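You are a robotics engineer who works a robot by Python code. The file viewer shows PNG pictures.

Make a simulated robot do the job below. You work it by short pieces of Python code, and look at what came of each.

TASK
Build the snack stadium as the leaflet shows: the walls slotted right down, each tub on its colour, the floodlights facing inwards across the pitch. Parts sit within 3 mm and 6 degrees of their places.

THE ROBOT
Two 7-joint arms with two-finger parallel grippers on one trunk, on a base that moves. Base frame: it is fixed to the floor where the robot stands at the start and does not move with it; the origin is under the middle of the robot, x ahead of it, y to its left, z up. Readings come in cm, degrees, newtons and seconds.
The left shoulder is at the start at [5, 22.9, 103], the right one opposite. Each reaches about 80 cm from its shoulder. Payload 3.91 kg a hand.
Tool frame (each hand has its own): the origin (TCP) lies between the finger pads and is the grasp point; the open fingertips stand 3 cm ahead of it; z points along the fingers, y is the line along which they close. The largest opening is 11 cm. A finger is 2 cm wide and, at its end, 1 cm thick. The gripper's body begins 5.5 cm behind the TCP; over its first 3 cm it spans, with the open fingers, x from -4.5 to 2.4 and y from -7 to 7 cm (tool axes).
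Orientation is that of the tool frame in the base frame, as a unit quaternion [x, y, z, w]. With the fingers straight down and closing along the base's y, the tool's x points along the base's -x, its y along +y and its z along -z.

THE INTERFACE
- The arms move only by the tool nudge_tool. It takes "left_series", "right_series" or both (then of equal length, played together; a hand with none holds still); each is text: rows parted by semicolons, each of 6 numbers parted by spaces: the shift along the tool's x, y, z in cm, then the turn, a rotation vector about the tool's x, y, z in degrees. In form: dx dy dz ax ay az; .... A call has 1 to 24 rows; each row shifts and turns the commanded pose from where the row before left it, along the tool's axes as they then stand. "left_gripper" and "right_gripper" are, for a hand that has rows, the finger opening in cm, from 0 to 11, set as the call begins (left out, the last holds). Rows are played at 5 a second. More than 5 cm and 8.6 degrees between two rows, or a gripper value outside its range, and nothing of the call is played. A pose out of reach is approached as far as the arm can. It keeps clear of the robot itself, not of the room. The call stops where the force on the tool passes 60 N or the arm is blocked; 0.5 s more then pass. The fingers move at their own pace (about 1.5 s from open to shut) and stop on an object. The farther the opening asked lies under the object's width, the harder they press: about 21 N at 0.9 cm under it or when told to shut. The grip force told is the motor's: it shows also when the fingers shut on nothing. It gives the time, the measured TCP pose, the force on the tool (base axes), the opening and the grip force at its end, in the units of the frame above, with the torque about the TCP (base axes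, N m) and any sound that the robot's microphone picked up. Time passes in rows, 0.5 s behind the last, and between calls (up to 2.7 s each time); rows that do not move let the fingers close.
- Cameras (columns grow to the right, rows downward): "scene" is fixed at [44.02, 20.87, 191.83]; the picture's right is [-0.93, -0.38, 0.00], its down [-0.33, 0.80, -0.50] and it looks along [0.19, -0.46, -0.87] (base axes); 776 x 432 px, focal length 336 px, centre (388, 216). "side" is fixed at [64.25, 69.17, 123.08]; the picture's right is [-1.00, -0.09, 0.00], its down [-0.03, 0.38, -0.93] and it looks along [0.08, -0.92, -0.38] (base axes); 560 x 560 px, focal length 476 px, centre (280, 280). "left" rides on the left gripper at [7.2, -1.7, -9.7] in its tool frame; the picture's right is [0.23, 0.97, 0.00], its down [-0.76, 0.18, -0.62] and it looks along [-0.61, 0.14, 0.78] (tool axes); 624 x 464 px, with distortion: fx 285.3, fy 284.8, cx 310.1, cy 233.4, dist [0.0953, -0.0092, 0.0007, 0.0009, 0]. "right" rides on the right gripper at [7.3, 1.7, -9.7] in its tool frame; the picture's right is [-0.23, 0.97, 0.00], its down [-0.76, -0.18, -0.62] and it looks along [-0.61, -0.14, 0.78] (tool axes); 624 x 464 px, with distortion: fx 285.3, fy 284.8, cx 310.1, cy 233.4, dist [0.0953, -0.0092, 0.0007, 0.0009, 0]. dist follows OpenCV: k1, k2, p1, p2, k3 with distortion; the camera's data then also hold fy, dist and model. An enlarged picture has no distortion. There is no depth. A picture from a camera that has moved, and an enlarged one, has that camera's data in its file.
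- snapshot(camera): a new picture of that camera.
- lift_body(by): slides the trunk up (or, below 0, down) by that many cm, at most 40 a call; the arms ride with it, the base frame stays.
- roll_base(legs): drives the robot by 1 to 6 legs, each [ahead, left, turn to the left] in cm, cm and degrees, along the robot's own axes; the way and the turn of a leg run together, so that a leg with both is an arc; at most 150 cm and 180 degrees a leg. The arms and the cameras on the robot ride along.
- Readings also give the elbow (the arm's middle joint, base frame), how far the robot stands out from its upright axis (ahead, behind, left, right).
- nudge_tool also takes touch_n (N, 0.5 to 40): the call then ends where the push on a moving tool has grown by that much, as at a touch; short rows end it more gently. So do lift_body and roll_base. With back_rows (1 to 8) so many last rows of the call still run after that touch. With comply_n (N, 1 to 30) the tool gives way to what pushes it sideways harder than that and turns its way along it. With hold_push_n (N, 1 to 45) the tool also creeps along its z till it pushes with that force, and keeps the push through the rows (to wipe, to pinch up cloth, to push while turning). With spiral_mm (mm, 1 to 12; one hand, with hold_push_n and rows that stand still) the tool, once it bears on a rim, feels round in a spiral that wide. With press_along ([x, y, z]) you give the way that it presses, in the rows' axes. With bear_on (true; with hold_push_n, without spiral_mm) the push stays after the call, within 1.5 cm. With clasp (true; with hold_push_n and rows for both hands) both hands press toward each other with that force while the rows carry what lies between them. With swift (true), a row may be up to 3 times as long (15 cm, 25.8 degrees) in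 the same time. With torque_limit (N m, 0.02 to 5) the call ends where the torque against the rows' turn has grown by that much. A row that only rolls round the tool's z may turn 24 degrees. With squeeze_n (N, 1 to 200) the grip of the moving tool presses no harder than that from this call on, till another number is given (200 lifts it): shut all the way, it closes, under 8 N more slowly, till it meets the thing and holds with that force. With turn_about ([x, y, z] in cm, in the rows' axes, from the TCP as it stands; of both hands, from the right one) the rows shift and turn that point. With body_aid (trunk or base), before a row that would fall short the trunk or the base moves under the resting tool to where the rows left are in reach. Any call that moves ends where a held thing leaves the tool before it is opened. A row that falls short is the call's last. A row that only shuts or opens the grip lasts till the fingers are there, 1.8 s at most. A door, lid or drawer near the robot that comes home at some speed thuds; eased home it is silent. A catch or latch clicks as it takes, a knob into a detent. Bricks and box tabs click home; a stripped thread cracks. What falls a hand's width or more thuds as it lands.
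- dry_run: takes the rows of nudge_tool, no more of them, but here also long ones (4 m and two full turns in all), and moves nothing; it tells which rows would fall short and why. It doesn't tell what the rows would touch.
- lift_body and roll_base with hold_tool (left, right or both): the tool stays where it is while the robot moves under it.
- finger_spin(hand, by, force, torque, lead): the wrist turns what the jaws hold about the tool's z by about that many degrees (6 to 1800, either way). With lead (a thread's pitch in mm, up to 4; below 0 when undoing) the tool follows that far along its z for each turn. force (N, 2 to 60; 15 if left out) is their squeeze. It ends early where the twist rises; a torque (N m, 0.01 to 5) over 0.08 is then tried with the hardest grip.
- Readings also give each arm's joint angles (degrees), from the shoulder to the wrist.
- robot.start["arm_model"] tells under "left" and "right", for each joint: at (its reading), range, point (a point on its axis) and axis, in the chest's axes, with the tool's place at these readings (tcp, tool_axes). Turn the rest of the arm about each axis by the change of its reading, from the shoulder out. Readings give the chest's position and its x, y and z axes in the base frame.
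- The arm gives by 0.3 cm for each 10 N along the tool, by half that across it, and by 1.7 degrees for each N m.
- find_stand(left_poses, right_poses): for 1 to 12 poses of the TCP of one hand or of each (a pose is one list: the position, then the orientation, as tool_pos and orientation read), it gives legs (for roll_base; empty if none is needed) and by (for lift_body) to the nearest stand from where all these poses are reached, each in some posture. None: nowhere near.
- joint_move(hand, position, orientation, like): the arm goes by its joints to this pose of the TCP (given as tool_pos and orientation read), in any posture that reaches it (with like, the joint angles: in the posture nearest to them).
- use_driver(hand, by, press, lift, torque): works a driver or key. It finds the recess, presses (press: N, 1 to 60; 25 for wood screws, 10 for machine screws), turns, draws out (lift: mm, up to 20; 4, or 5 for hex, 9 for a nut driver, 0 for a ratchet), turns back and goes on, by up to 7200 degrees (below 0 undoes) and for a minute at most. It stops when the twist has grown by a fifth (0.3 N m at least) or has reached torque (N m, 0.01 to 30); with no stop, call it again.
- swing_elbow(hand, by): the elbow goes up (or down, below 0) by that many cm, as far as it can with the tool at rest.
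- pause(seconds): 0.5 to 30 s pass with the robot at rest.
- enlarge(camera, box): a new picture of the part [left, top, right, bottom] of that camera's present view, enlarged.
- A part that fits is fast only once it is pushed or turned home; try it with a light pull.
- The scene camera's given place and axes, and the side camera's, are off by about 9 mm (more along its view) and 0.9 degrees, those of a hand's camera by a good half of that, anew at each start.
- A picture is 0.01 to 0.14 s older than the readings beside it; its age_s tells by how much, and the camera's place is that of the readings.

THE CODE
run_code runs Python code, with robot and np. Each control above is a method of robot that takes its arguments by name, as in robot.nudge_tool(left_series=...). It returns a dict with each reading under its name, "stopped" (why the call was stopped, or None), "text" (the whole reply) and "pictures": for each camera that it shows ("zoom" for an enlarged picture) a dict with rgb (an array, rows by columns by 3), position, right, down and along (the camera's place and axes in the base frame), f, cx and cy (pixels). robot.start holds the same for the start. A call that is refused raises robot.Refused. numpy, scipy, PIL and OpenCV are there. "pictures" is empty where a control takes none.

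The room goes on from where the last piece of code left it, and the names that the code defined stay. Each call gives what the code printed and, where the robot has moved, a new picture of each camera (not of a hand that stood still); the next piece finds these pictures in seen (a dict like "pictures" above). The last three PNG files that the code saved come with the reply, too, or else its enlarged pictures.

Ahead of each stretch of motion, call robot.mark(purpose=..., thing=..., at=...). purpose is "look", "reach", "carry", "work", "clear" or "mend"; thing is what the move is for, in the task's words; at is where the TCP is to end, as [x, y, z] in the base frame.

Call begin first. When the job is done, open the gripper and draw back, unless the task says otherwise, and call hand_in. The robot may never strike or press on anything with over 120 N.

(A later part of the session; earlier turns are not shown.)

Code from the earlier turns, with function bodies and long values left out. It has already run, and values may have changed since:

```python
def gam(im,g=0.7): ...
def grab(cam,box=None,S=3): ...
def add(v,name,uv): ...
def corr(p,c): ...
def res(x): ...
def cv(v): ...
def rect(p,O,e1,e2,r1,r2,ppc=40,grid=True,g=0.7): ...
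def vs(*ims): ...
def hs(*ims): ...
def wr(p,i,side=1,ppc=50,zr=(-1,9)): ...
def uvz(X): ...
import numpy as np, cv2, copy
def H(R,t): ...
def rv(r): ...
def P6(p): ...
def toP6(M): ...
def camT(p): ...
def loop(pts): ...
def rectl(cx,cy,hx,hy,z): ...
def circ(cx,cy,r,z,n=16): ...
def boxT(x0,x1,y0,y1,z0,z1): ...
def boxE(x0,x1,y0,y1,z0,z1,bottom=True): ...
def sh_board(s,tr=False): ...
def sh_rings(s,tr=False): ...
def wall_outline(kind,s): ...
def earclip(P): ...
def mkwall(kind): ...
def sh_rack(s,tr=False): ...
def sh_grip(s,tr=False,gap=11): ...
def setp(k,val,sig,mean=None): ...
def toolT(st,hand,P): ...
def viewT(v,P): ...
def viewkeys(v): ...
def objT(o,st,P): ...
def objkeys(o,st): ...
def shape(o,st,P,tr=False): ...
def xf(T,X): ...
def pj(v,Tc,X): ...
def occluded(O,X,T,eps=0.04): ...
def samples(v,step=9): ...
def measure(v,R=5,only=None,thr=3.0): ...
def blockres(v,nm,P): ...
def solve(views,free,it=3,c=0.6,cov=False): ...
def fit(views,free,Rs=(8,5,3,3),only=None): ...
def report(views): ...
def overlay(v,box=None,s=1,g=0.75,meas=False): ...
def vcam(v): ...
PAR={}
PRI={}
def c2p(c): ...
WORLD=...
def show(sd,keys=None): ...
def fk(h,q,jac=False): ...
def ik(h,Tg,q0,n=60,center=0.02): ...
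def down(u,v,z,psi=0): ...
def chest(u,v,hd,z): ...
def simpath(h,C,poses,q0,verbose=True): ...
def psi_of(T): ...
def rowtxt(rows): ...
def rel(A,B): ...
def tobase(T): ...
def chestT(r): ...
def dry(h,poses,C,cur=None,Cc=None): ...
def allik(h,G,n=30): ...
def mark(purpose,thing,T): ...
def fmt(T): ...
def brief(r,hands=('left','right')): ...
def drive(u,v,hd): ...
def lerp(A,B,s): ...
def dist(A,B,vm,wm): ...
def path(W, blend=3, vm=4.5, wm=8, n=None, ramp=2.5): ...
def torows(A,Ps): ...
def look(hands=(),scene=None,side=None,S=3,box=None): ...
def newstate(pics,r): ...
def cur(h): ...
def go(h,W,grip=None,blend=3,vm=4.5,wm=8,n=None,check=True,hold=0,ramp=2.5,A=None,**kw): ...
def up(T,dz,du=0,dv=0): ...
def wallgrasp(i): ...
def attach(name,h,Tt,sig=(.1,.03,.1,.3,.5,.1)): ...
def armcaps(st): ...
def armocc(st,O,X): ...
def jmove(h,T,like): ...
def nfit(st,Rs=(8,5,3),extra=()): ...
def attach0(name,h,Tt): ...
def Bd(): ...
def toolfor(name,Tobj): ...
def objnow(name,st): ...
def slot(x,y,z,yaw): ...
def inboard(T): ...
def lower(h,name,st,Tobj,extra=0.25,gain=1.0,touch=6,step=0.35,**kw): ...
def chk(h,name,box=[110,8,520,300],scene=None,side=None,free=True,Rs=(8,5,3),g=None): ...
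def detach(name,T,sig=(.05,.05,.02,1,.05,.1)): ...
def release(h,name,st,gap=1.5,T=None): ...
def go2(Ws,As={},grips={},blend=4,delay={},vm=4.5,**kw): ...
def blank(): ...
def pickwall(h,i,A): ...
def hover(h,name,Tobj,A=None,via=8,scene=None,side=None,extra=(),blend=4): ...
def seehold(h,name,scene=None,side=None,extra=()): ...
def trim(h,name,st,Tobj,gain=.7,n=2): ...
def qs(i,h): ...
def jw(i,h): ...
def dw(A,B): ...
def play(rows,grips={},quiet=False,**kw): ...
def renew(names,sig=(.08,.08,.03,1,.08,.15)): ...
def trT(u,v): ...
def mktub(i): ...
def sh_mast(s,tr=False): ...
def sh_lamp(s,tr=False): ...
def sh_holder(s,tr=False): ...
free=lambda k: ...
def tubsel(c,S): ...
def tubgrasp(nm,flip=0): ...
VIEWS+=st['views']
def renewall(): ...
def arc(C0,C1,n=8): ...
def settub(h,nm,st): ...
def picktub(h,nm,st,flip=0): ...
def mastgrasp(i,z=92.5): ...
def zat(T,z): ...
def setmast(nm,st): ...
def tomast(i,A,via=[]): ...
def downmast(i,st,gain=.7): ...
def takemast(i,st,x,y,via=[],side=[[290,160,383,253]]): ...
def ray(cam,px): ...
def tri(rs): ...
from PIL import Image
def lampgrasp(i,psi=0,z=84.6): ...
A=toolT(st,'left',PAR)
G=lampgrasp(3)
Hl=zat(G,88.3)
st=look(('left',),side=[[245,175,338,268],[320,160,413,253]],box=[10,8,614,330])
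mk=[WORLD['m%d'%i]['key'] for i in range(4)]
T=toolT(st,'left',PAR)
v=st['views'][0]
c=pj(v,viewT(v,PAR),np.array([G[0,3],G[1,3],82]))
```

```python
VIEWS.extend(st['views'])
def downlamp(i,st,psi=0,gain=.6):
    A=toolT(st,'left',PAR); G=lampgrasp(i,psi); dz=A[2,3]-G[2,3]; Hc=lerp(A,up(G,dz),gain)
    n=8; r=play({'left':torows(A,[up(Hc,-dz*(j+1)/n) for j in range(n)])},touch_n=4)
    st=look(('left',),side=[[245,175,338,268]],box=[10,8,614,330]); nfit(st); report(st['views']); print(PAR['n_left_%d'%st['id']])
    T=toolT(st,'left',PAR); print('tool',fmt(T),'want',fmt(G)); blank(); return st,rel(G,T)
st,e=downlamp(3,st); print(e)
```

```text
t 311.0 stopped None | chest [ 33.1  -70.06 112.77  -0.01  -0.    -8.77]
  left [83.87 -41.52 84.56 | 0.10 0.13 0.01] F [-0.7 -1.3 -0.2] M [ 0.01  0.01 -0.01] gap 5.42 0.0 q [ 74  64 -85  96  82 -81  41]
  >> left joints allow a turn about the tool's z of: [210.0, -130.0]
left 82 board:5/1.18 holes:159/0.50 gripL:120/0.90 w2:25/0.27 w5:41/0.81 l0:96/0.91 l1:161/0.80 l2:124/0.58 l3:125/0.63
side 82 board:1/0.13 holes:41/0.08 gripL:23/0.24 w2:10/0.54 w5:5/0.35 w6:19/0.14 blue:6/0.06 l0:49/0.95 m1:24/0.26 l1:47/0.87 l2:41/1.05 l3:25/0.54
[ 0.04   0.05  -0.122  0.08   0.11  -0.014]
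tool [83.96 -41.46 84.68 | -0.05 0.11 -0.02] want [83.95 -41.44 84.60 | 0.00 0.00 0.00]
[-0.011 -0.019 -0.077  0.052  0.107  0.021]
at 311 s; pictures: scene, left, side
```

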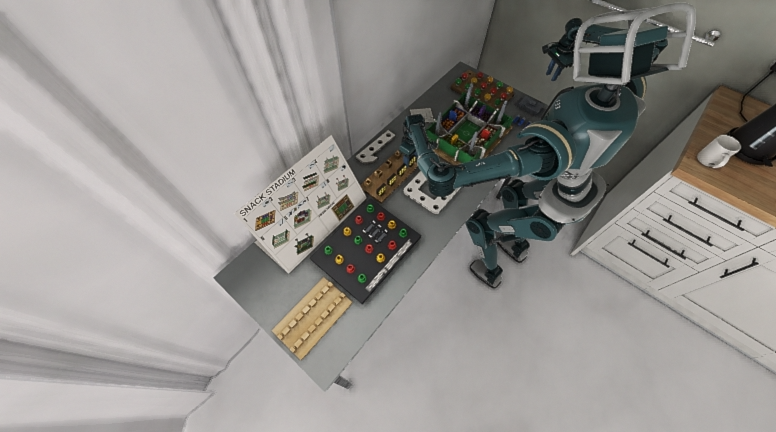

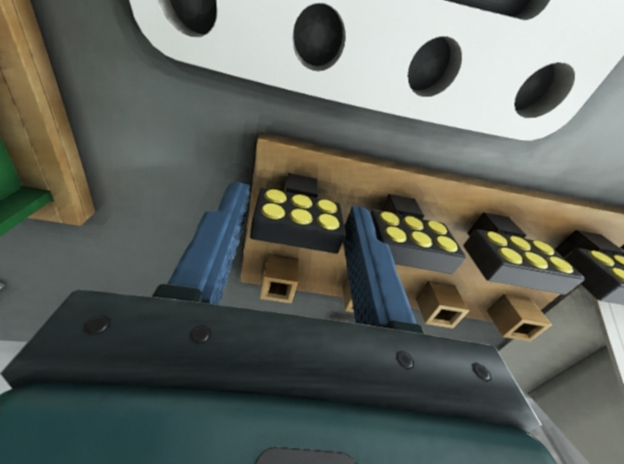

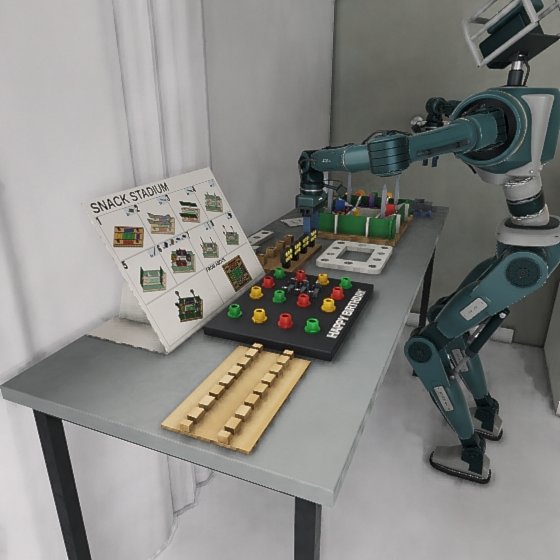

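```python
def mastTop(nm,lyaw):
    Tm=P6(PAR[WORLD[nm]['key']]); p=inboard(Tm)
    T=Tm@P6([0,0,PAR['s_mast'][1],0,0,0])
    # choose the quarter turn nearest to the wanted floodlight yaw
    c=[T@P6([0,0,0,0,0,90*k]) for k in range(4)]
    return max(c,key=lambda X:np.cos(np.radians(inboard(X)[5]-lyaw)))
def picklamp(i,st,mast,lyaw):
    nm='l%d'%i; A=toolT(st,'left',PAR)
    play({'left':[np.zeros(6)]},{'left':0})
    k=attach(nm,'left',A,sig=(.08,.03,.08,.3,.6,.2)); p=PAR[k]; p[1]=0; p[3]=0; p[5]=180*np.round(p[5]/180); PRI[k][0][:]=p; print(k,p)
    mark('carry','floodlight',toolfor(nm,mastTop(mast,lyaw)))
    r=play({'left':torows(A,[up(A,z) for z in(.4,1.1,2.0,3.2)])},touch_n=15)
    st=look(('left',),side=[[245,175,338,268]],box=[10,8,614,330]); nfit(st,(8,5,3),[k]); report(st['views']); print(PAR[k],PAR['n_left_%d'%st['id']]); VIEWS.extend(st['views'])
    return st
st=picklamp(3,st,'m2',180)
v=st['views'][0]; c=pj(v,viewT(v,PAR),objnow('l3',st)[:3,3])
overlay(v,[int(c[0]-300),int(c[1]-250),int(c[0]+300),int(c[1]+250)],1.6).save('a.png')
```

```text
t 312.0 stopped None | chest [ 33.09 -70.06 112.77   0.     0.    -8.77]
  left [83.87 -41.52 84.57 | 0.32 0.17 -0.11] F [ 0.5  0.9 -0.5] M [ 0.   -0.01 -0.02] gap 4.5 20.9 q [ 74  64 -85  95  82 -81  41]
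  >> left joints allow a turn about the tool's z of: [210.0, -130.0]
h_l3_83 [   0.       0.      -5.456    0.      -0.247 -180.   ]
t 313.7 stopped None | chest [ 33.09 -70.07 112.77   0.     0.    -8.77]
  left [83.97 -41.56 87.85 | 0.21 0.15 -0.11] F [-0.2 -0.3  0.2] M [-0.01  0.01  0.  ] gap 4.5 20.4 q [ 76  65 -83  97  84 -86  41]
  >> left joints allow a turn about the tool's z of: [210.0, -130.0]
left 83 board:12/1.55 holes:135/0.36 gripL:95/0.97 w2:59/0.54 w5:71/0.36 w6:33/0.33 l0:121/0.88 l1:132/0.63 l2:124/0.52 l3:108/0.35
side 83 board:2/0.05 holes:41/0.07 gripL:21/0.23 w2:13/0.58 w5:19/0.16 w6:19/0.10 blue:7/0.13 l0:49/0.93 m1:44/0.11 l1:46/0.83 l2:38/0.87 l3:25/0.58
[  -0.025    0.029   -5.434   -0.327   -0.668 -180.001] [ 0.022  0.057 -0.023 -0.101  0.101 -0.024]
at 314 s; pictures: scene, left, side, a.png
```

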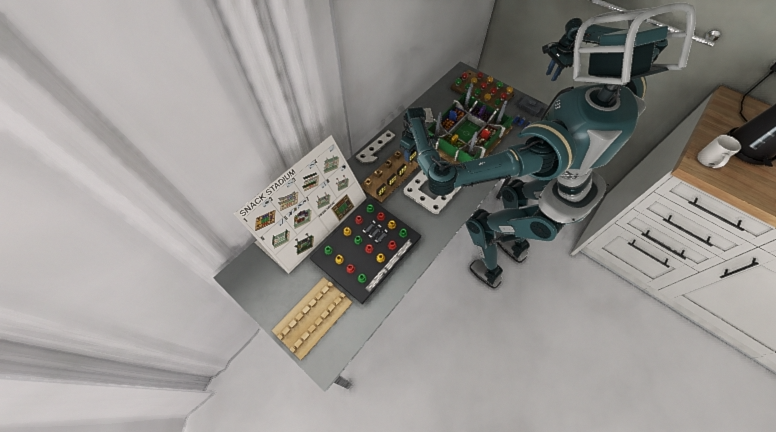

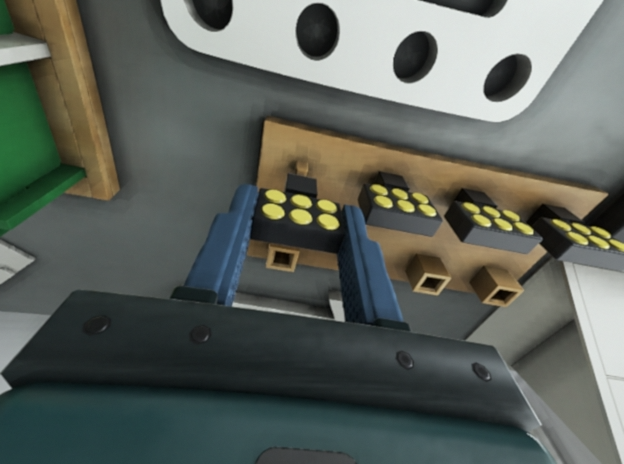

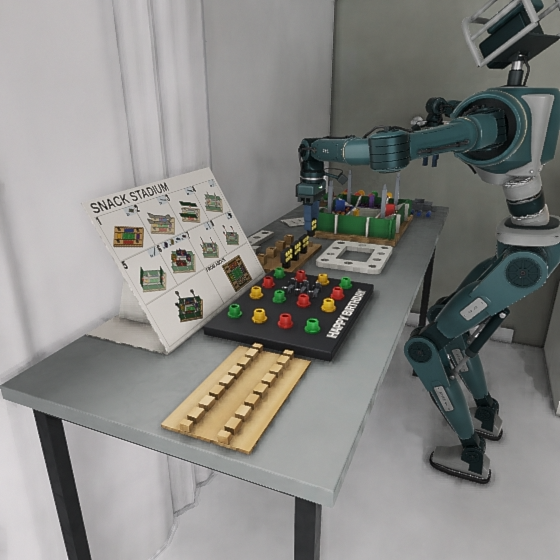

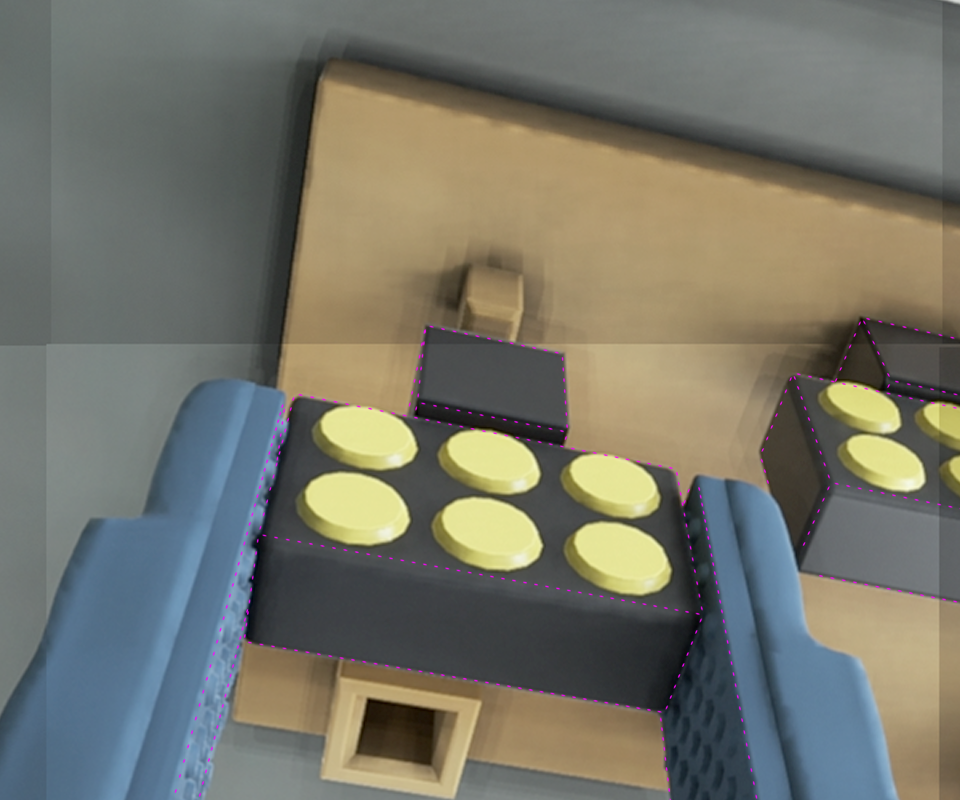

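```python
def turnrows(A,Wp,B,dpsi,blend,N=24,ramp=2.5):
    # total turn about the vertical close to dpsi, spread over the whole way
    d=psi_of(B)-psi_of(A); d=d+360*np.round((dpsi-d)/360)
    B0=H(rv([0,0,-d])@B[:3,:3],B[:3,3])
    Ps=path([H(np.eye(3),A[:3,3])]+[H(np.eye(3),w) for w in Wp]+[H(np.eye(3),B[:3,3])],blend,4.8,8,N,3.5); N=len(Ps)
    w=np.minimum(1,np.minimum(np.arange(N)+.7,N-np.arange(N)-.3)/ramp); s=np.cumsum(w)/w.sum()
    Ps=[H(rv([0,0,d*x])@lerp(A,B0,x)[:3,:3],P[:3,3]) for x,P in zip(s,Ps)]
    return torows(A,Ps),Ps
def lampT(mast,lyaw,dz):
    T=mastTop(mast,lyaw); return up(T,dz)
A=toolT(st,'left',PAR)
Tg=lampT('m2',180,2.7); print(inboard(Tg))
Tg=slot(-8.52,-11.52,16.7,179.7)
Hv=toolfor('l3',Tg); print(fmt(Hv))
rows,Ps=turnrows(A,[zat(A,104.5)[:3,3],zat(Hv,104.0)[:3,3]],Hv,-180,[8,2.5])
for P in Ps: print(P[:3,3].round(1),round(psi_of(P)),end='; ')
print(np.abs(np.array(rows)).max(0))
print(robot.dry_run(left_series=rowtxt(rows))['text'])
```

```text
[ -8.602 -11.536  16.659  -0.056   0.18  179.451]
[67.11 -83.41 101.76 | 0.34 0.65 179.68]
[ 84.  -41.5  88.4] -2; [ 84.  -41.5  89.8] -8; [ 84.  -41.5  92. ] -16; [ 84.  -41.5  94.9] -24; [ 84.  -41.6  97.8] -33; [ 83.7 -42.2 100.6] -41; [ 83.1 -43.8 102.9] -49; [ 82.1 -46.2 104.1] -57; [ 81.  -48.8 104.4] -65; [ 80.  -51.5 104.4] -74; [ 78.9 -54.1 104.3] -82; [ 77.8 -56.8 104.3] -90; [ 76.7 -59.5 104.3] -98; [ 75.7 -62.2 104.3] -107; [ 74.6 -64.8 104.2] -115; [ 73.5 -67.5 104.2] -123; [ 72.4 -70.2 104.2] -131; [ 71.4 -72.8 104.1] -140; [ 70.3 -75.5 104.1] -148; [ 69.2 -78.2 104.1] -156; [ 68.2 -80.8 104. ] -164; [ 67.4 -82.8 103.5] -172; [ 67.1 -83.4 102.3] -178; [ 67.1 -83.4 101.8] 180; [2.873 2.322 2.876 0.093 0.033 8.226]
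every row is in reach
at 314 s; pictures: scene, side
```

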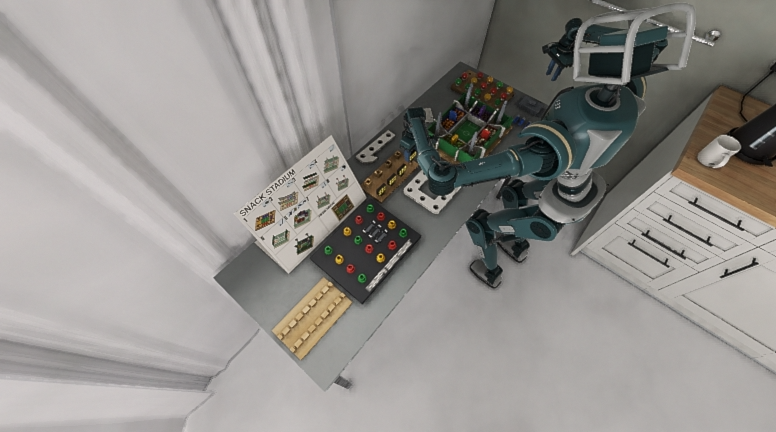

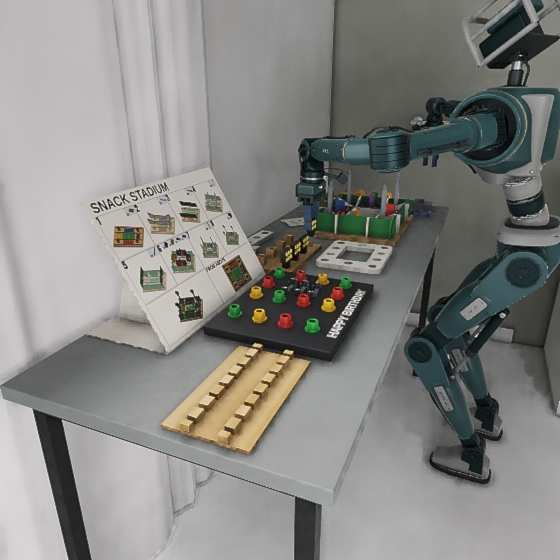

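```python
def seelamp(nm,mast,side):
    km=detach(mast,P6(PAR[WORLD[mast]['key']]),(.04,.04,.02,.6,.6,1.5))
    st=look(('left',),side=side,box=[10,8,614,330])
    nfit(st,(8,5,3),[km]); k=WORLD[nm]['key']
    sd=fit([v for v in VIEWS if v['st']['world'].get(nm,{}).get('key')==k]+st['views'],lambda q:q in(k,km) or q=='n_left_%d'%st['id'],(3,3))
    VIEWS.extend(st['views']); report(st['views']); print(k,PAR[k],'n',PAR['n_left_%d'%st['id']])
    L=objnow(nm,st); lyaw=inboard(L)[5]; M=mastTop(mast,lyaw)
    print('mast',inboard(P6(PAR[km])),'top',inboard(M)); print('lamp',inboard(L),'lamp - top',inboard(L)-inboard(M))
    ims=[]
    for v in st['views'][:2]:
        c=pj(v,viewT(v,PAR),M[:3,3]+[0,0,2.0]); s=(170 if v['cam']=='left' else 100)
        ims.append(overlay(v,[int(c[0]-s),int(c[1]-s),int(c[0]+s),int(c[1]+s)],350/s))
    W=Image.new('RGB',(sum(i.width for i in ims),max(i.height for i in ims))); x=0
    for i in ims: W.paste(i,(x,0)); x+=i.width
    W.save('a.png'); return st
play({'left':rows})
st=seelamp('l3','m2',[[345,135,438,228]])
```

```text
t 319.0 stopped None | chest [ 33.1  -70.06 112.76  -0.     0.01  -8.77]
  left [66.76 -83.33 101.74 | 0.42 1.00 179.31] F [-0.5  0.8 -1.5] M [0.04 0.01 0.05] gap 4.5 21.1 q [ 95   2 -80  96  95 -99 -77]
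  >> left joints allow a turn about the tool's z of: [90.0, -250.0]
left 84 board:119/0.73 gripL:92/0.74 gripR:16/0.60 w0:166/0.33 w1:83/0.21 w2:4/0.51 w3:169/0.29 w4:116/0.28 w7:59/0.68 purple:62/1.69 red:117/0.56 m0:25/0.54 m2:53/0.20 l3:105/0.56
side 84 board:5/0.23 gripL:11/0.38 gripR:32/0.20 w0:32/0.22 w3:24/0.07 w4:6/0.13 w6:27/0.12 w7:1/0.63 blue:7/0.11 yellow:9/0.19 purple:36/0.40 red:11/0.20 m0:60/0.19 m2:22/0.63 m3:50/0.14 l3:18/0.31
h_l3_83 [  -0.023    0.031   -5.433   -0.336   -0.61  -180.099] n [ 0.021 -0.038  0.053 -0.116 -0.041 -0.093]
mast [ -8.566 -11.537  -0.038  -0.023  -0.007 178.834] top [ -8.564 -11.542  13.958  -0.023  -0.007 178.834]
lamp [ -8.709 -11.378  16.7     0.218   0.273 179.332] lamp - top [-0.145  0.164  2.742  0.241  0.28   0.499]
at 319 s; pictures: scene, left, side, a.png
```

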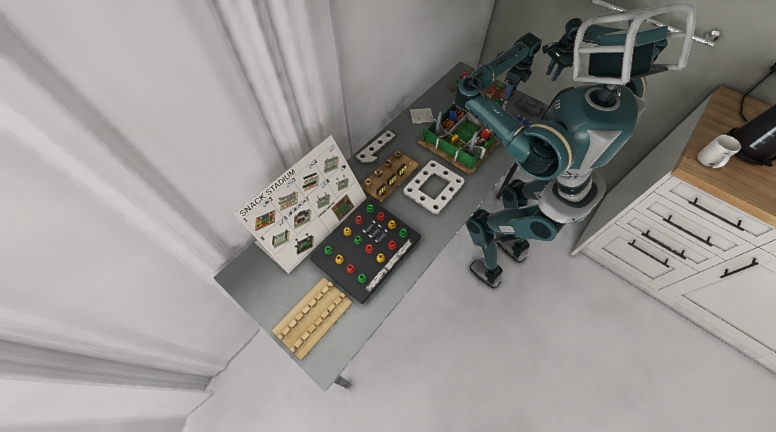

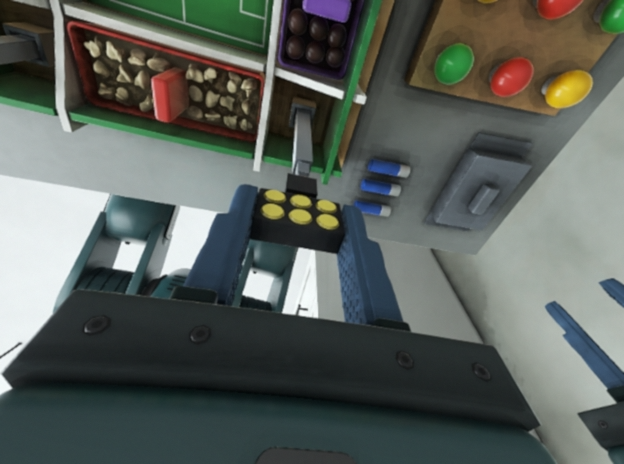

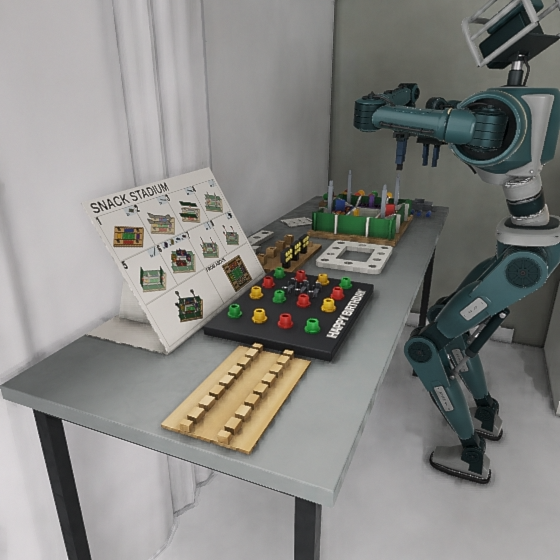

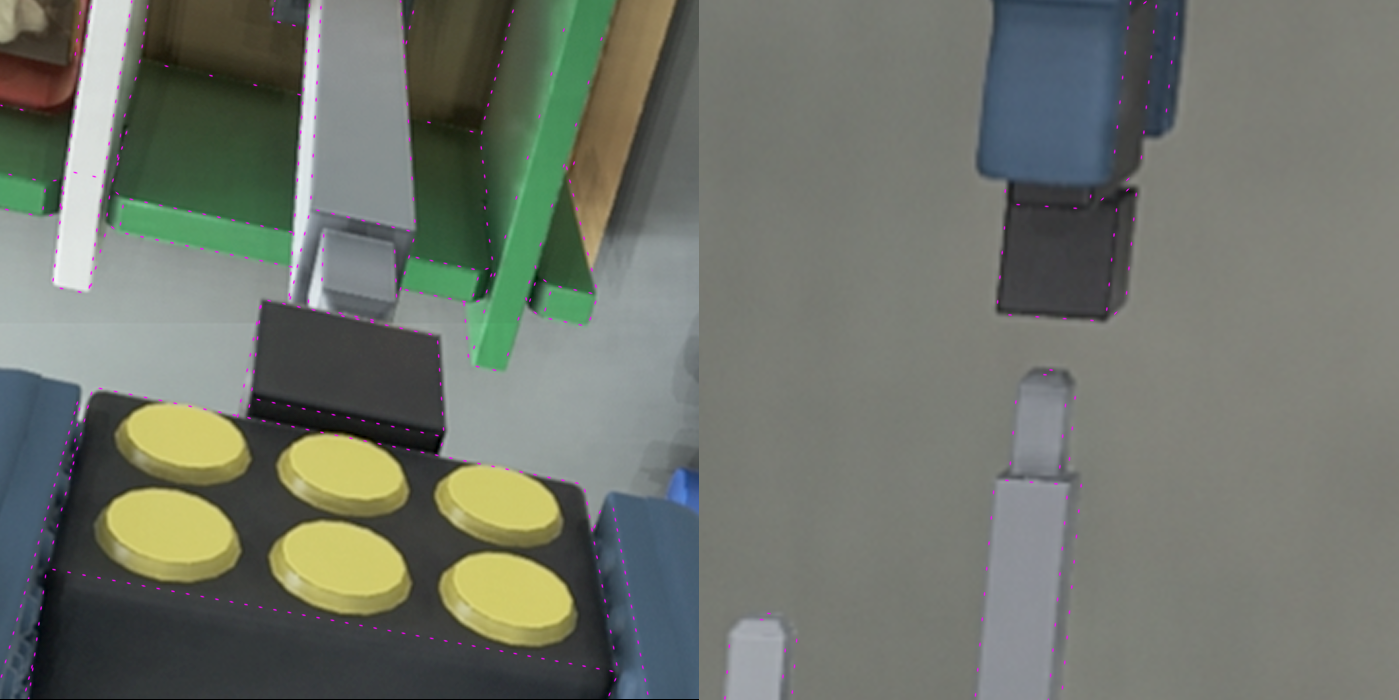

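```python
def lowerlamp(nm,mast,st,lyaw,du=0,dv=0,gain=.7):
    M=inboard(mastTop(mast,lyaw)); y=(M[5]-lyaw+180)%360-180
    Tg=slot(M[0]+du,M[1]+dv,14.0,lyaw+.5*y)
    lower('left',nm,st,Tg,gain=gain,step=.25,touch=3.5,extra=.3)
    km=detach(mast,P6(PAR[WORLD[mast]['key']]),(.04,.04,.02,.6,.6,1.5))
    return km
def chklamp(nm,mast,side):
    st=look(('left',),side=side,box=[10,8,614,330]); k=WORLD[nm]['key']; km=WORLD[mast]['key']
    k2='h_%s_%d'%(nm,st['id']); setp(k2,PAR[k],(.04,.02,.05,.2,.6,.1)); WORLD[nm]=dict(WORLD[nm],key=k2); st['world'][nm]=dict(WORLD[nm])
    nfit(st,(8,5,3),[km,k2]); report(st['views']); print(k2,PAR[k2],'n',PAR['n_left_%d'%st['id']])
    L=objnow(nm,st); M=mastTop(mast,inboard(L)[5]); d=inboard(L)-inboard(M); d[5]=(d[5]+180)%360-180
    print('mast',inboard(P6(PAR[km])),'top',inboard(M)); print('lamp',inboard(L),'lamp - top',d)
    ims=[]
    for v in st['views'][:2]:
        c=pj(v,viewT(v,PAR),M[:3,3]+[0,0,1.0]); s=(170 if v['cam']=='left' else 100)
        ims.append(overlay(v,[int(c[0]-s),int(c[1]-s),int(c[0]+s),int(c[1]+s)],350/s))
    W=Image.new('RGB',(sum(i.width for i in ims),max(i.height for i in ims))); x=0
    for i in ims: W.paste(i,(x,0)); x+=i.width
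    W.save('a.png'); return st
lowerlamp('l3','m2',st,180,du=.04,gain=.75)
st=chklamp('l3','m2',[[345,135,438,228]])
```

```text
t 322.2 stopped stopped in row 12 (left hand): the force on the tool changed by as much as was asked; the commanded pose now lies on the row's line, as far along as the tool got | chest [ 33.09 -70.06 112.76   0.     0.    -8.77]
  left [67.14 -83.61 99.18 | 0.14 0.60 179.31] F [-0.3  0.6  1.1] M [ 0.01 -0.03  0.  ] gap 4.5 20.9 q [ 92   2 -83  96  92 -97 -77]
  >> left joints allow a turn about the tool's z of: [90.0, -250.0] / stopped in row 12 (left hand): the force on the tool changed by as much as was asked; the commanded pose now lies on the row's line, as far along as the tool got
left 85 board:114/0.68 gripL:91/0.64 w0:153/0.29 w1:92/0.31 w3:171/0.25 w4:114/0.22 w7:63/0.64 purple:61/1.63 red:129/0.59 m0:6/0.92 m2:46/0.13 l3:110/0.62
side 85 board:5/0.26 gripL:10/0.98 gripR:32/0.20 w0:32/0.30 w3:24/0.08 w4:6/0.18 w6:27/0.12 w7:1/0.58 blue:7/0.11 yellow:9/0.29 purple:36/0.35 red:11/0.20 m0:61/0.21 m2:23/0.56 m3:53/0.11 l3:20/0.38
h_l3_85 [  -0.034    0.029   -5.444   -0.315   -0.572 -180.145] n [ 0.01  -0.031  0.119 -0.003  0.005 -0.101]
mast [ -8.573 -11.543  -0.047  -0.01   -0.135 178.459] top [ -8.54  -11.546  13.949  -0.01   -0.135 178.459]
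lamp [ -8.525 -11.562  13.985  -0.193   0.056 179.28 ] lamp - top [ 0.015 -0.016  0.036 -0.183  0.19   0.82 ]
at 322 s; pictures: scene, left, side, a.png
```

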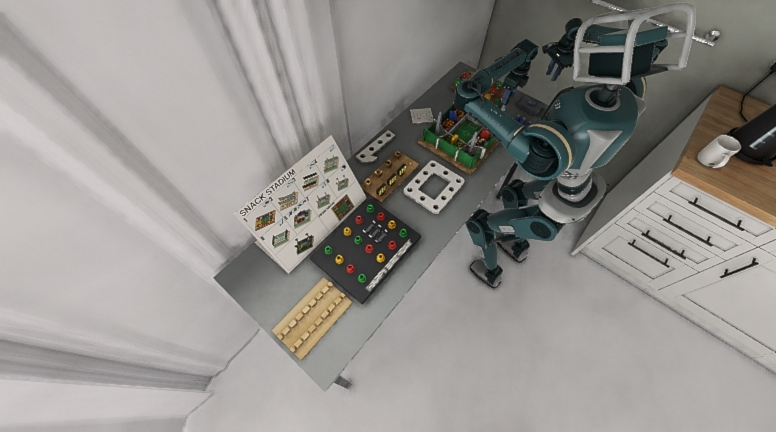

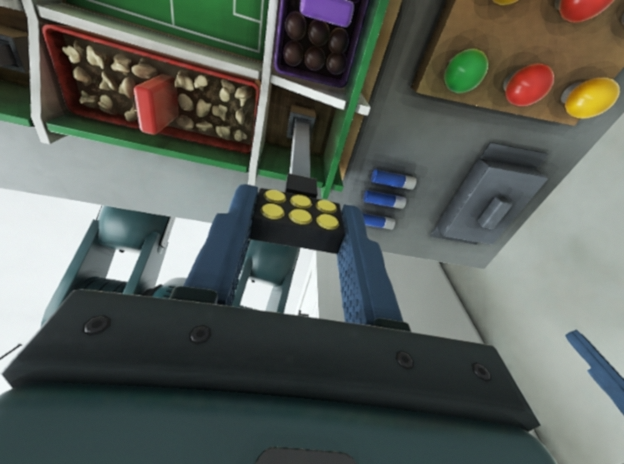

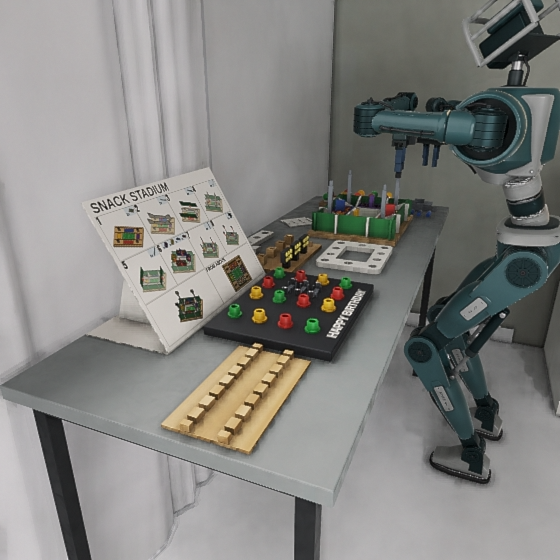

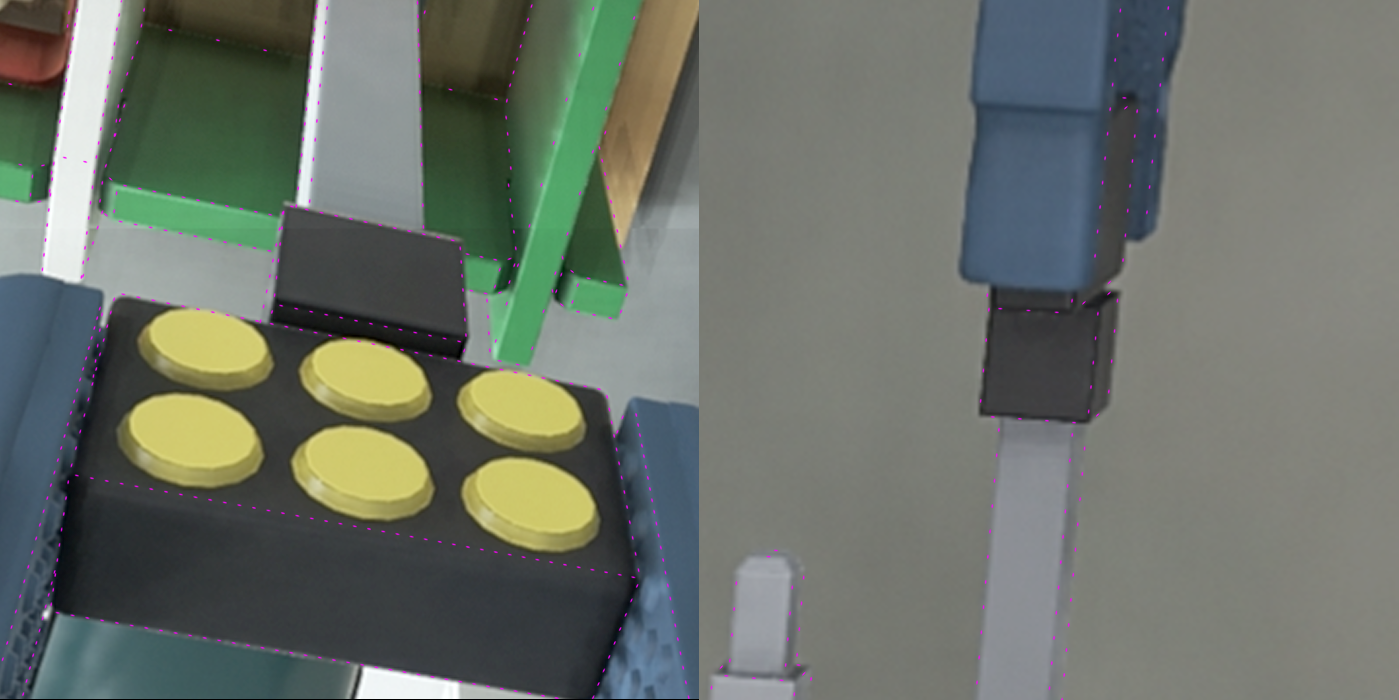

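```python
def setlamp(nm,st):
    T=objnow(nm,st); release('left',nm,st,gap=5.4,T=T); PRI[WORLD[nm]['key']][1][:]=[.3,.3,.06,1.5,1.5,3]
def tolamp(i,A,psi,via=[],zv=98):
    G=lampgrasp(i,psi); Hl=zat(G,88.3); mark('reach','floodlight',G)
    go('left',[zat(A,106)]+via+[zat(Hl,zv),Hl],A=A,blend=[3.5]+[4]*len(via)+[5],vm=3.8,ramp=4)
    st=look(('left',),side=[[245,175,338,268],[320,135,413,228]],box=[10,8,614,330]); return st
A=toolT(st,'left',PAR); mark('clear','floodlight',zat(A,104))
setlamp('l3',st)
st=tolamp(2,A,180)
nfit(st,(8,5,3),[WORLD['l3']['key'],WORLD['m2']['key']]); report(st['views']); print(PAR['n_left_%d'%st['id']])
for n in('l3','m2'): print(n,inboard(P6(PAR[WORLD[n]['key']])))
G=lampgrasp(2,180); T=toolT(st,'left',PAR); print(fmt(T),fmt(G))
v=st['views'][0]; c=pj(v,viewT(v,PAR),np.array([G[0,3],G[1,3],82]))
overlay(v,[int(c[0]-450),int(c[1]-200),int(c[0]+250),int(c[1]+250)],1.6).save('a.png')
```

```text
t 322.7 stopped None | chest [ 33.09 -70.07 112.76   0.     0.    -8.77]
  left [67.14 -83.61 99.18 | 0.14 0.60 179.31] F [-0.5  0.   0.2] M [ 0.02 -0.    0.  ] gap 5.4 0.1 q [ 92   2 -83  96  92 -97 -77]
  >> left joints allow a turn about the tool's z of: [90.0, -250.0]
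t 327.4 stopped None | chest [ 33.09 -70.07 112.78   0.     0.    -8.77]
  left [83.87 -35.07 88.23 | 0.30 0.28 179.89] F [ 0.5 -0.  -0.3] M [ 0.03 -0.    0.  ] gap 5.4 0.1 q [  76   72  -83   94   85  -84 -149]
  >> left joints allow a turn about the tool's z of: [20.0, -320.0]
  now [83.85 -35.02 88.22 | 0.26 0.34 179.82] err(tool) [-0.104 -0.016  0.082 -0.257  0.336  0.183] rows 21
left 86 board:10/1.70 rings:11/0.48 holes:50/0.23 gripL:107/0.61 w1:8/0.43 w2:72/0.38 w3:11/0.35 w5:13/0.89 w6:73/0.61 yellow:9/0.64 l0:149/0.81 l1:124/0.90 l2:89/0.56
side 86 board:3/0.06 holes:41/0.08 gripL:15/0.41 w1:2/0.58 w2:18/0.51 w5:44/0.11 w6:19/0.13 blue:8/0.13 l0:49/0.94 m1:65/0.15 l1:47/0.87 l2:36/0.98
side 86 board:5/0.16 w0:32/0.20 w2:3/0.31 w3:24/0.12 w4:7/0.21 w5:23/0.14 w6:48/0.07 w7:3/0.49 blue:28/0.23 yellow:9/0.26 purple:36/0.57 red:12/0.23 m0:61/0.21 m1:62/0.13 m2:15/0.12 m3:52/0.13
[-0.008  0.035 -0.031  0.129  0.051 -0.014]
l3 [ -8.525 -11.562  13.985  -0.193   0.056 179.28 ]
m2 [ -8.561 -11.536  -0.038  -0.049   0.134 178.781]
[83.84 -35.05 88.25 | 0.13 0.39 179.83] [83.95 -35.03 84.60 | 0.00 0.00 180.00]
at 327 s; pictures: scene, left, side, a.png
```

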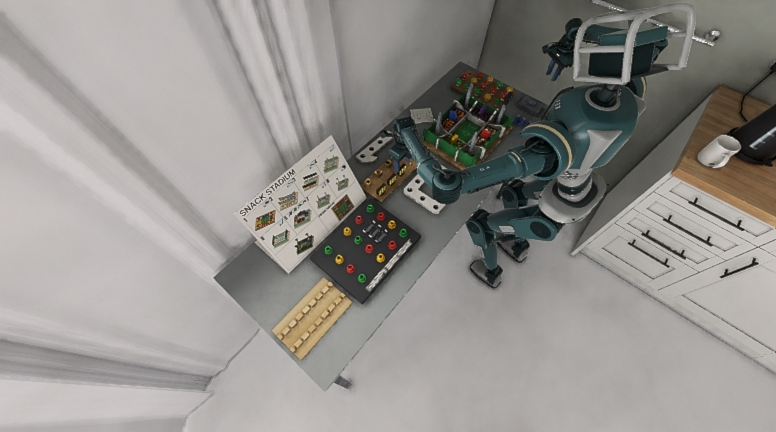

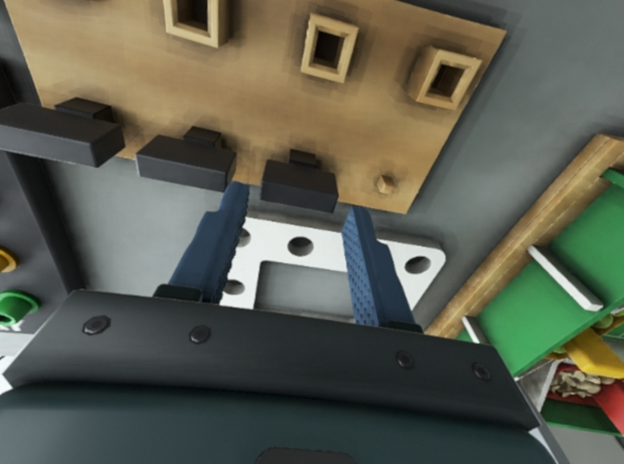

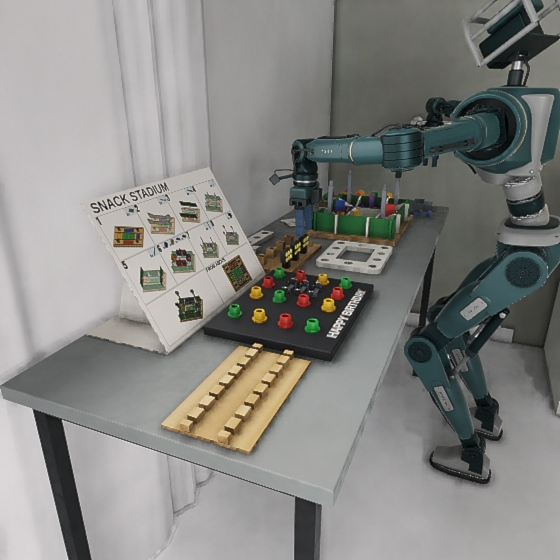

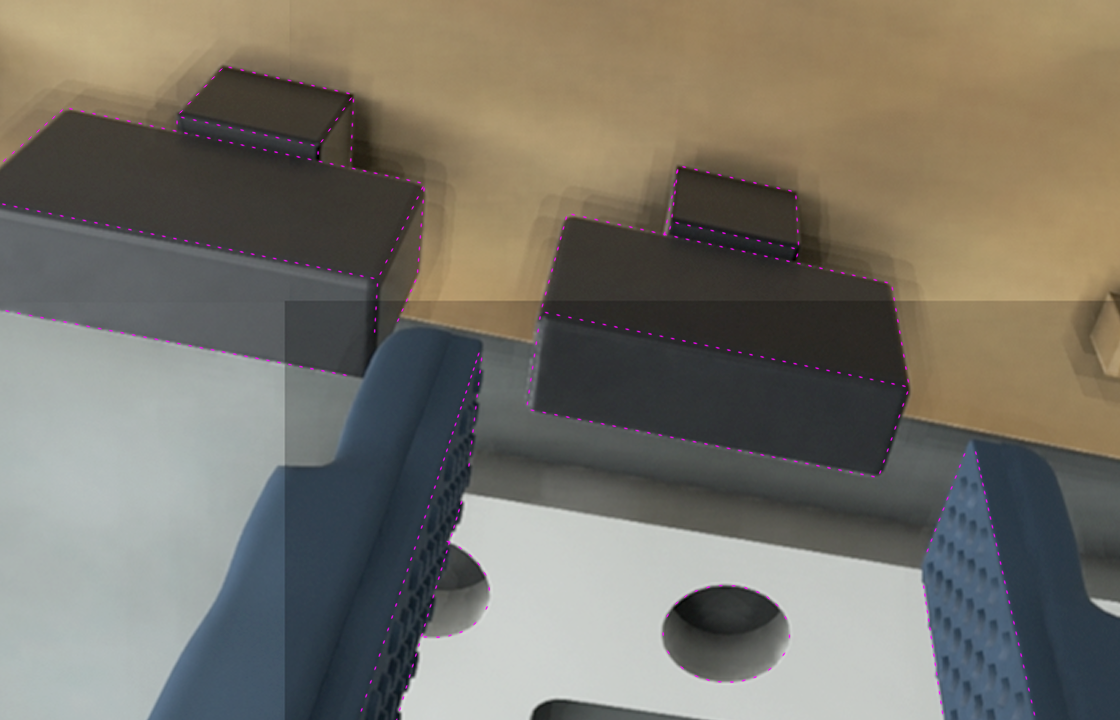

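```python
VIEWS.extend(st['views'])
st,e=downlamp(2,st,180,gain=.5); print(e)
assert abs(e[1])<.15 and abs(e[0])<.3 and abs(e[2])<.3
st=picklamp(2,st,'m0',180); blank()
A=toolT(st,'left',PAR)
print(inboard(lampT('m0',180,2.7)))
Tg=slot(-8.5,11.5,16.7,179.8)
Hv=toolfor('l2',Tg); print(fmt(Hv))
rows,Ps=turnrows(A,[zat(A,104.5)[:3,3],zat(Hv,104.0)[:3,3]],Hv,180,[9,2.5])
for P in Ps: print(P[:3,3].round(1),round(psi_of(P)),end='; ')
print(np.abs(np.array(rows)).max(0))
print(robot.dry_run(left_series=rowtxt(rows))['text'])
```

```text
t 329.5 stopped None | chest [ 33.09 -70.07 112.78   0.     0.    -8.77]
  left [83.92 -35.04 84.46 | -0.24 0.08 -179.86] F [ 1.  -0.9  0.6] M [0.03 0.01 0.  ] gap 5.4 0.1 q [  72   70  -84   92   84  -80 -149]
  >> left joints allow a turn about the tool's z of: [20.0, -320.0]
left 87 board:5/1.76 holes:41/0.21 gripL:88/0.77 w2:37/0.45 w6:47/0.38 l0:124/0.64 l1:143/1.05 l2:96/0.56
side 87 board:3/0.09 holes:41/0.09 gripL:29/1.08 w2:17/0.53 w5:33/0.16 w6:19/0.10 blue:8/0.14 l0:49/0.94 m1:64/0.11 l1:43/0.88 l2:28/0.84
[ 0.074 -0.029 -0.078  0.046  0.034 -0.049]
tool [83.99 -34.99 84.60 | -0.29 0.00 -179.71] want [83.95 -35.03 84.60 | 0.00 0.00 180.00]
[ 0.034 -0.042  0.004  0.291  0.001 -0.292]
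t 330.5 stopped None | chest [ 33.09 -70.07 112.78   0.     0.    -8.77]
  left [83.91 -35.05 84.46 | -0.24 0.08 -179.86] F [-0.  -0.3  0. ] M [-0.02  0.    0.02] gap 4.53 21.4 q [  72   70  -84   92   84  -80 -149]
  >> left joints allow a turn about the tool's z of: [20.0, -320.0]
h_l2_88 [-0.035  0.    -5.376  0.    -0.091 -0.   ]
t 332.2 stopped None | chest [ 33.09 -70.07 112.78   0.     0.    -8.77]
  left [83.88 -35.09 87.84 | -0.24 0.08 -179.86] F [ 0.2 -0.2 -0.3] M [-0.    0.01  0.04] gap 4.53 20.8 q [  75   71  -82   93   85  -84 -149]
  >> left joints allow a turn about the tool's z of: [20.0, -320.0]
left 88 board:10/1.15 rings:8/0.96 holes:32/0.36 gripL:77/1.17 w2:66/0.75 w3:6/0.32 w5:9/0.92 w6:76/0.49 l0:153/0.93 l1:142/0.80 l2:97/0.43
side 88 board:3/0.04 holes:41/0.09 gripL:21/0.33 w1:2/0.60 w2:22/0.45 w5:44/0.12 w6:19/0.13 blue:8/0.13 l0:49/0.99 m1:62/0.16 l1:45/0.75 l2:29/0.91
[-0.031 -0.015 -5.356 -0.305 -0.038  0.01 ] [-0.068 -0.017  0.034 -0.002  0.032 -0.145]
[ -8.544  11.487  16.684   0.003   0.132 179.634]
[67.14 -60.38 101.68 | -0.32 -0.02 -0.23]
[ 84.  -35.   88.2] -177; [ 84.  -35.   89.2] -172; [ 84.  -35.   90.9] -164; [ 84.  -35.   93.1] -155; [ 84.  -35.   95.2] -147; [ 83.9 -35.1  97.4] -139; [ 83.6 -35.5  99.5] -131; [ 83.1 -36.3 101.4] -123; [ 82.2 -37.6 102.9] -115; [ 81.2 -39.2 103.8] -106; [ 80.  -41.  104.3] -98; [ 78.8 -42.8 104.3] -90; [ 77.6 -44.6 104.3] -82; [ 76.4 -46.4 104.3] -74; [ 75.2 -48.2 104.2] -65; [ 74.  -50.  104.2] -57; [ 72.8 -51.8 104.2] -49; [ 71.6 -53.6 104.1] -41; [ 70.5 -55.4 104.1] -33; [ 69.3 -57.2 104.1] -24; [ 68.1 -59.  104. ] -16; [ 67.3 -60.1 103.1] -8; [ 67.1 -60.4 102.1] -3; [ 67.1 -60.4 101.7] 0; [2.019 2.161 2.162 0.014 0.048 8.186]
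every row is in reach
at 332 s; pictures: scene, left, side
```

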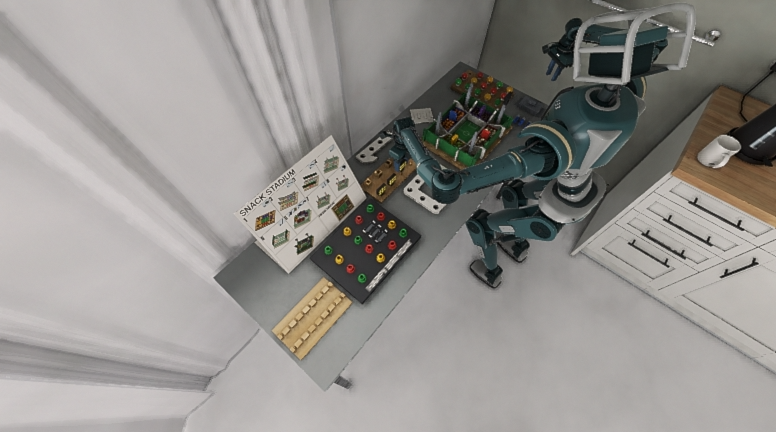

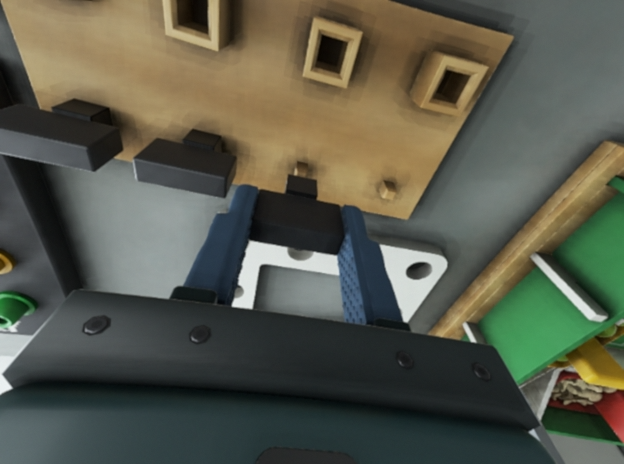

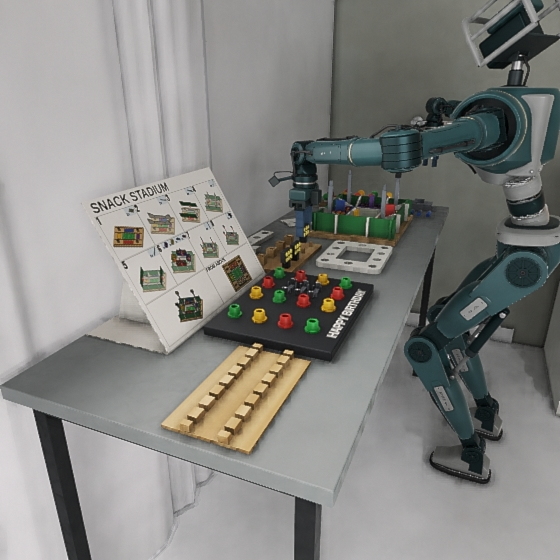

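```python
play({'left':rows})
st=seelamp('l2','m0',[[335,135,428,228]])
```

```text
t 337.3 stopped None | chest [ 33.05 -70.06 112.8    0.     0.    -8.77]
  left [67.00 -60.36 101.85 | -0.38 0.17 -0.56] F [-0.4 -0.8 -1. ] M [ 0.01 -0.03 -0.01] gap 4.53 20.4 q [ 98  47 -81 130 104 -98  92]
  >> left joints allow a turn about the tool's z of: [260.0, -80.0]
left 89 board:151/0.32 rings:16/0.59 holes:160/0.10 gripL:92/0.85 w0:165/0.25 w1:105/0.30 w2:84/0.24 w3:137/0.12 w4:194/0.38 w5:127/0.18 w6:119/0.26 w7:42/0.67 blue:63/0.34 yellow:5/0.79 purple:82/0.77 red:48/1.42 m0:32/0.54 l0:51/0.83 m1:17/0.88 l1:55/0.50 m2:33/1.12 l2:105/0.66 m3:102/1.00
side 89 board:5/0.20 gripL:15/0.41 gripR:11/0.21 w0:34/0.28 w2:2/0.17 w3:24/0.07 w4:8/0.25 w5:7/0.18 w6:40/0.11 w7:2/0.19 blue:20/0.19 yellow:9/0.21 purple:36/0.32 red:11/0.22 m0:61/0.18 m2:18/0.29 l2:28/0.49 m3:57/0.21 l3:35/0.44
h_l2_88 [-0.041 -0.004 -5.375 -0.182 -0.118 -0.081] n [-0.126  0.128 -0.031 -0.008 -0.055 -0.038]
mast [  -8.529   11.458   -0.004    0.336   -0.01  -179.406] top [  -8.528   11.54    13.993    0.336   -0.01  -179.406]
lamp [ -8.56   11.568  16.914   0.229  -0.24  179.424] lamp - top [ -0.032   0.028   2.921  -0.107  -0.229 358.83 ]
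at 337 s; pictures: scene, left, side, a.png
```

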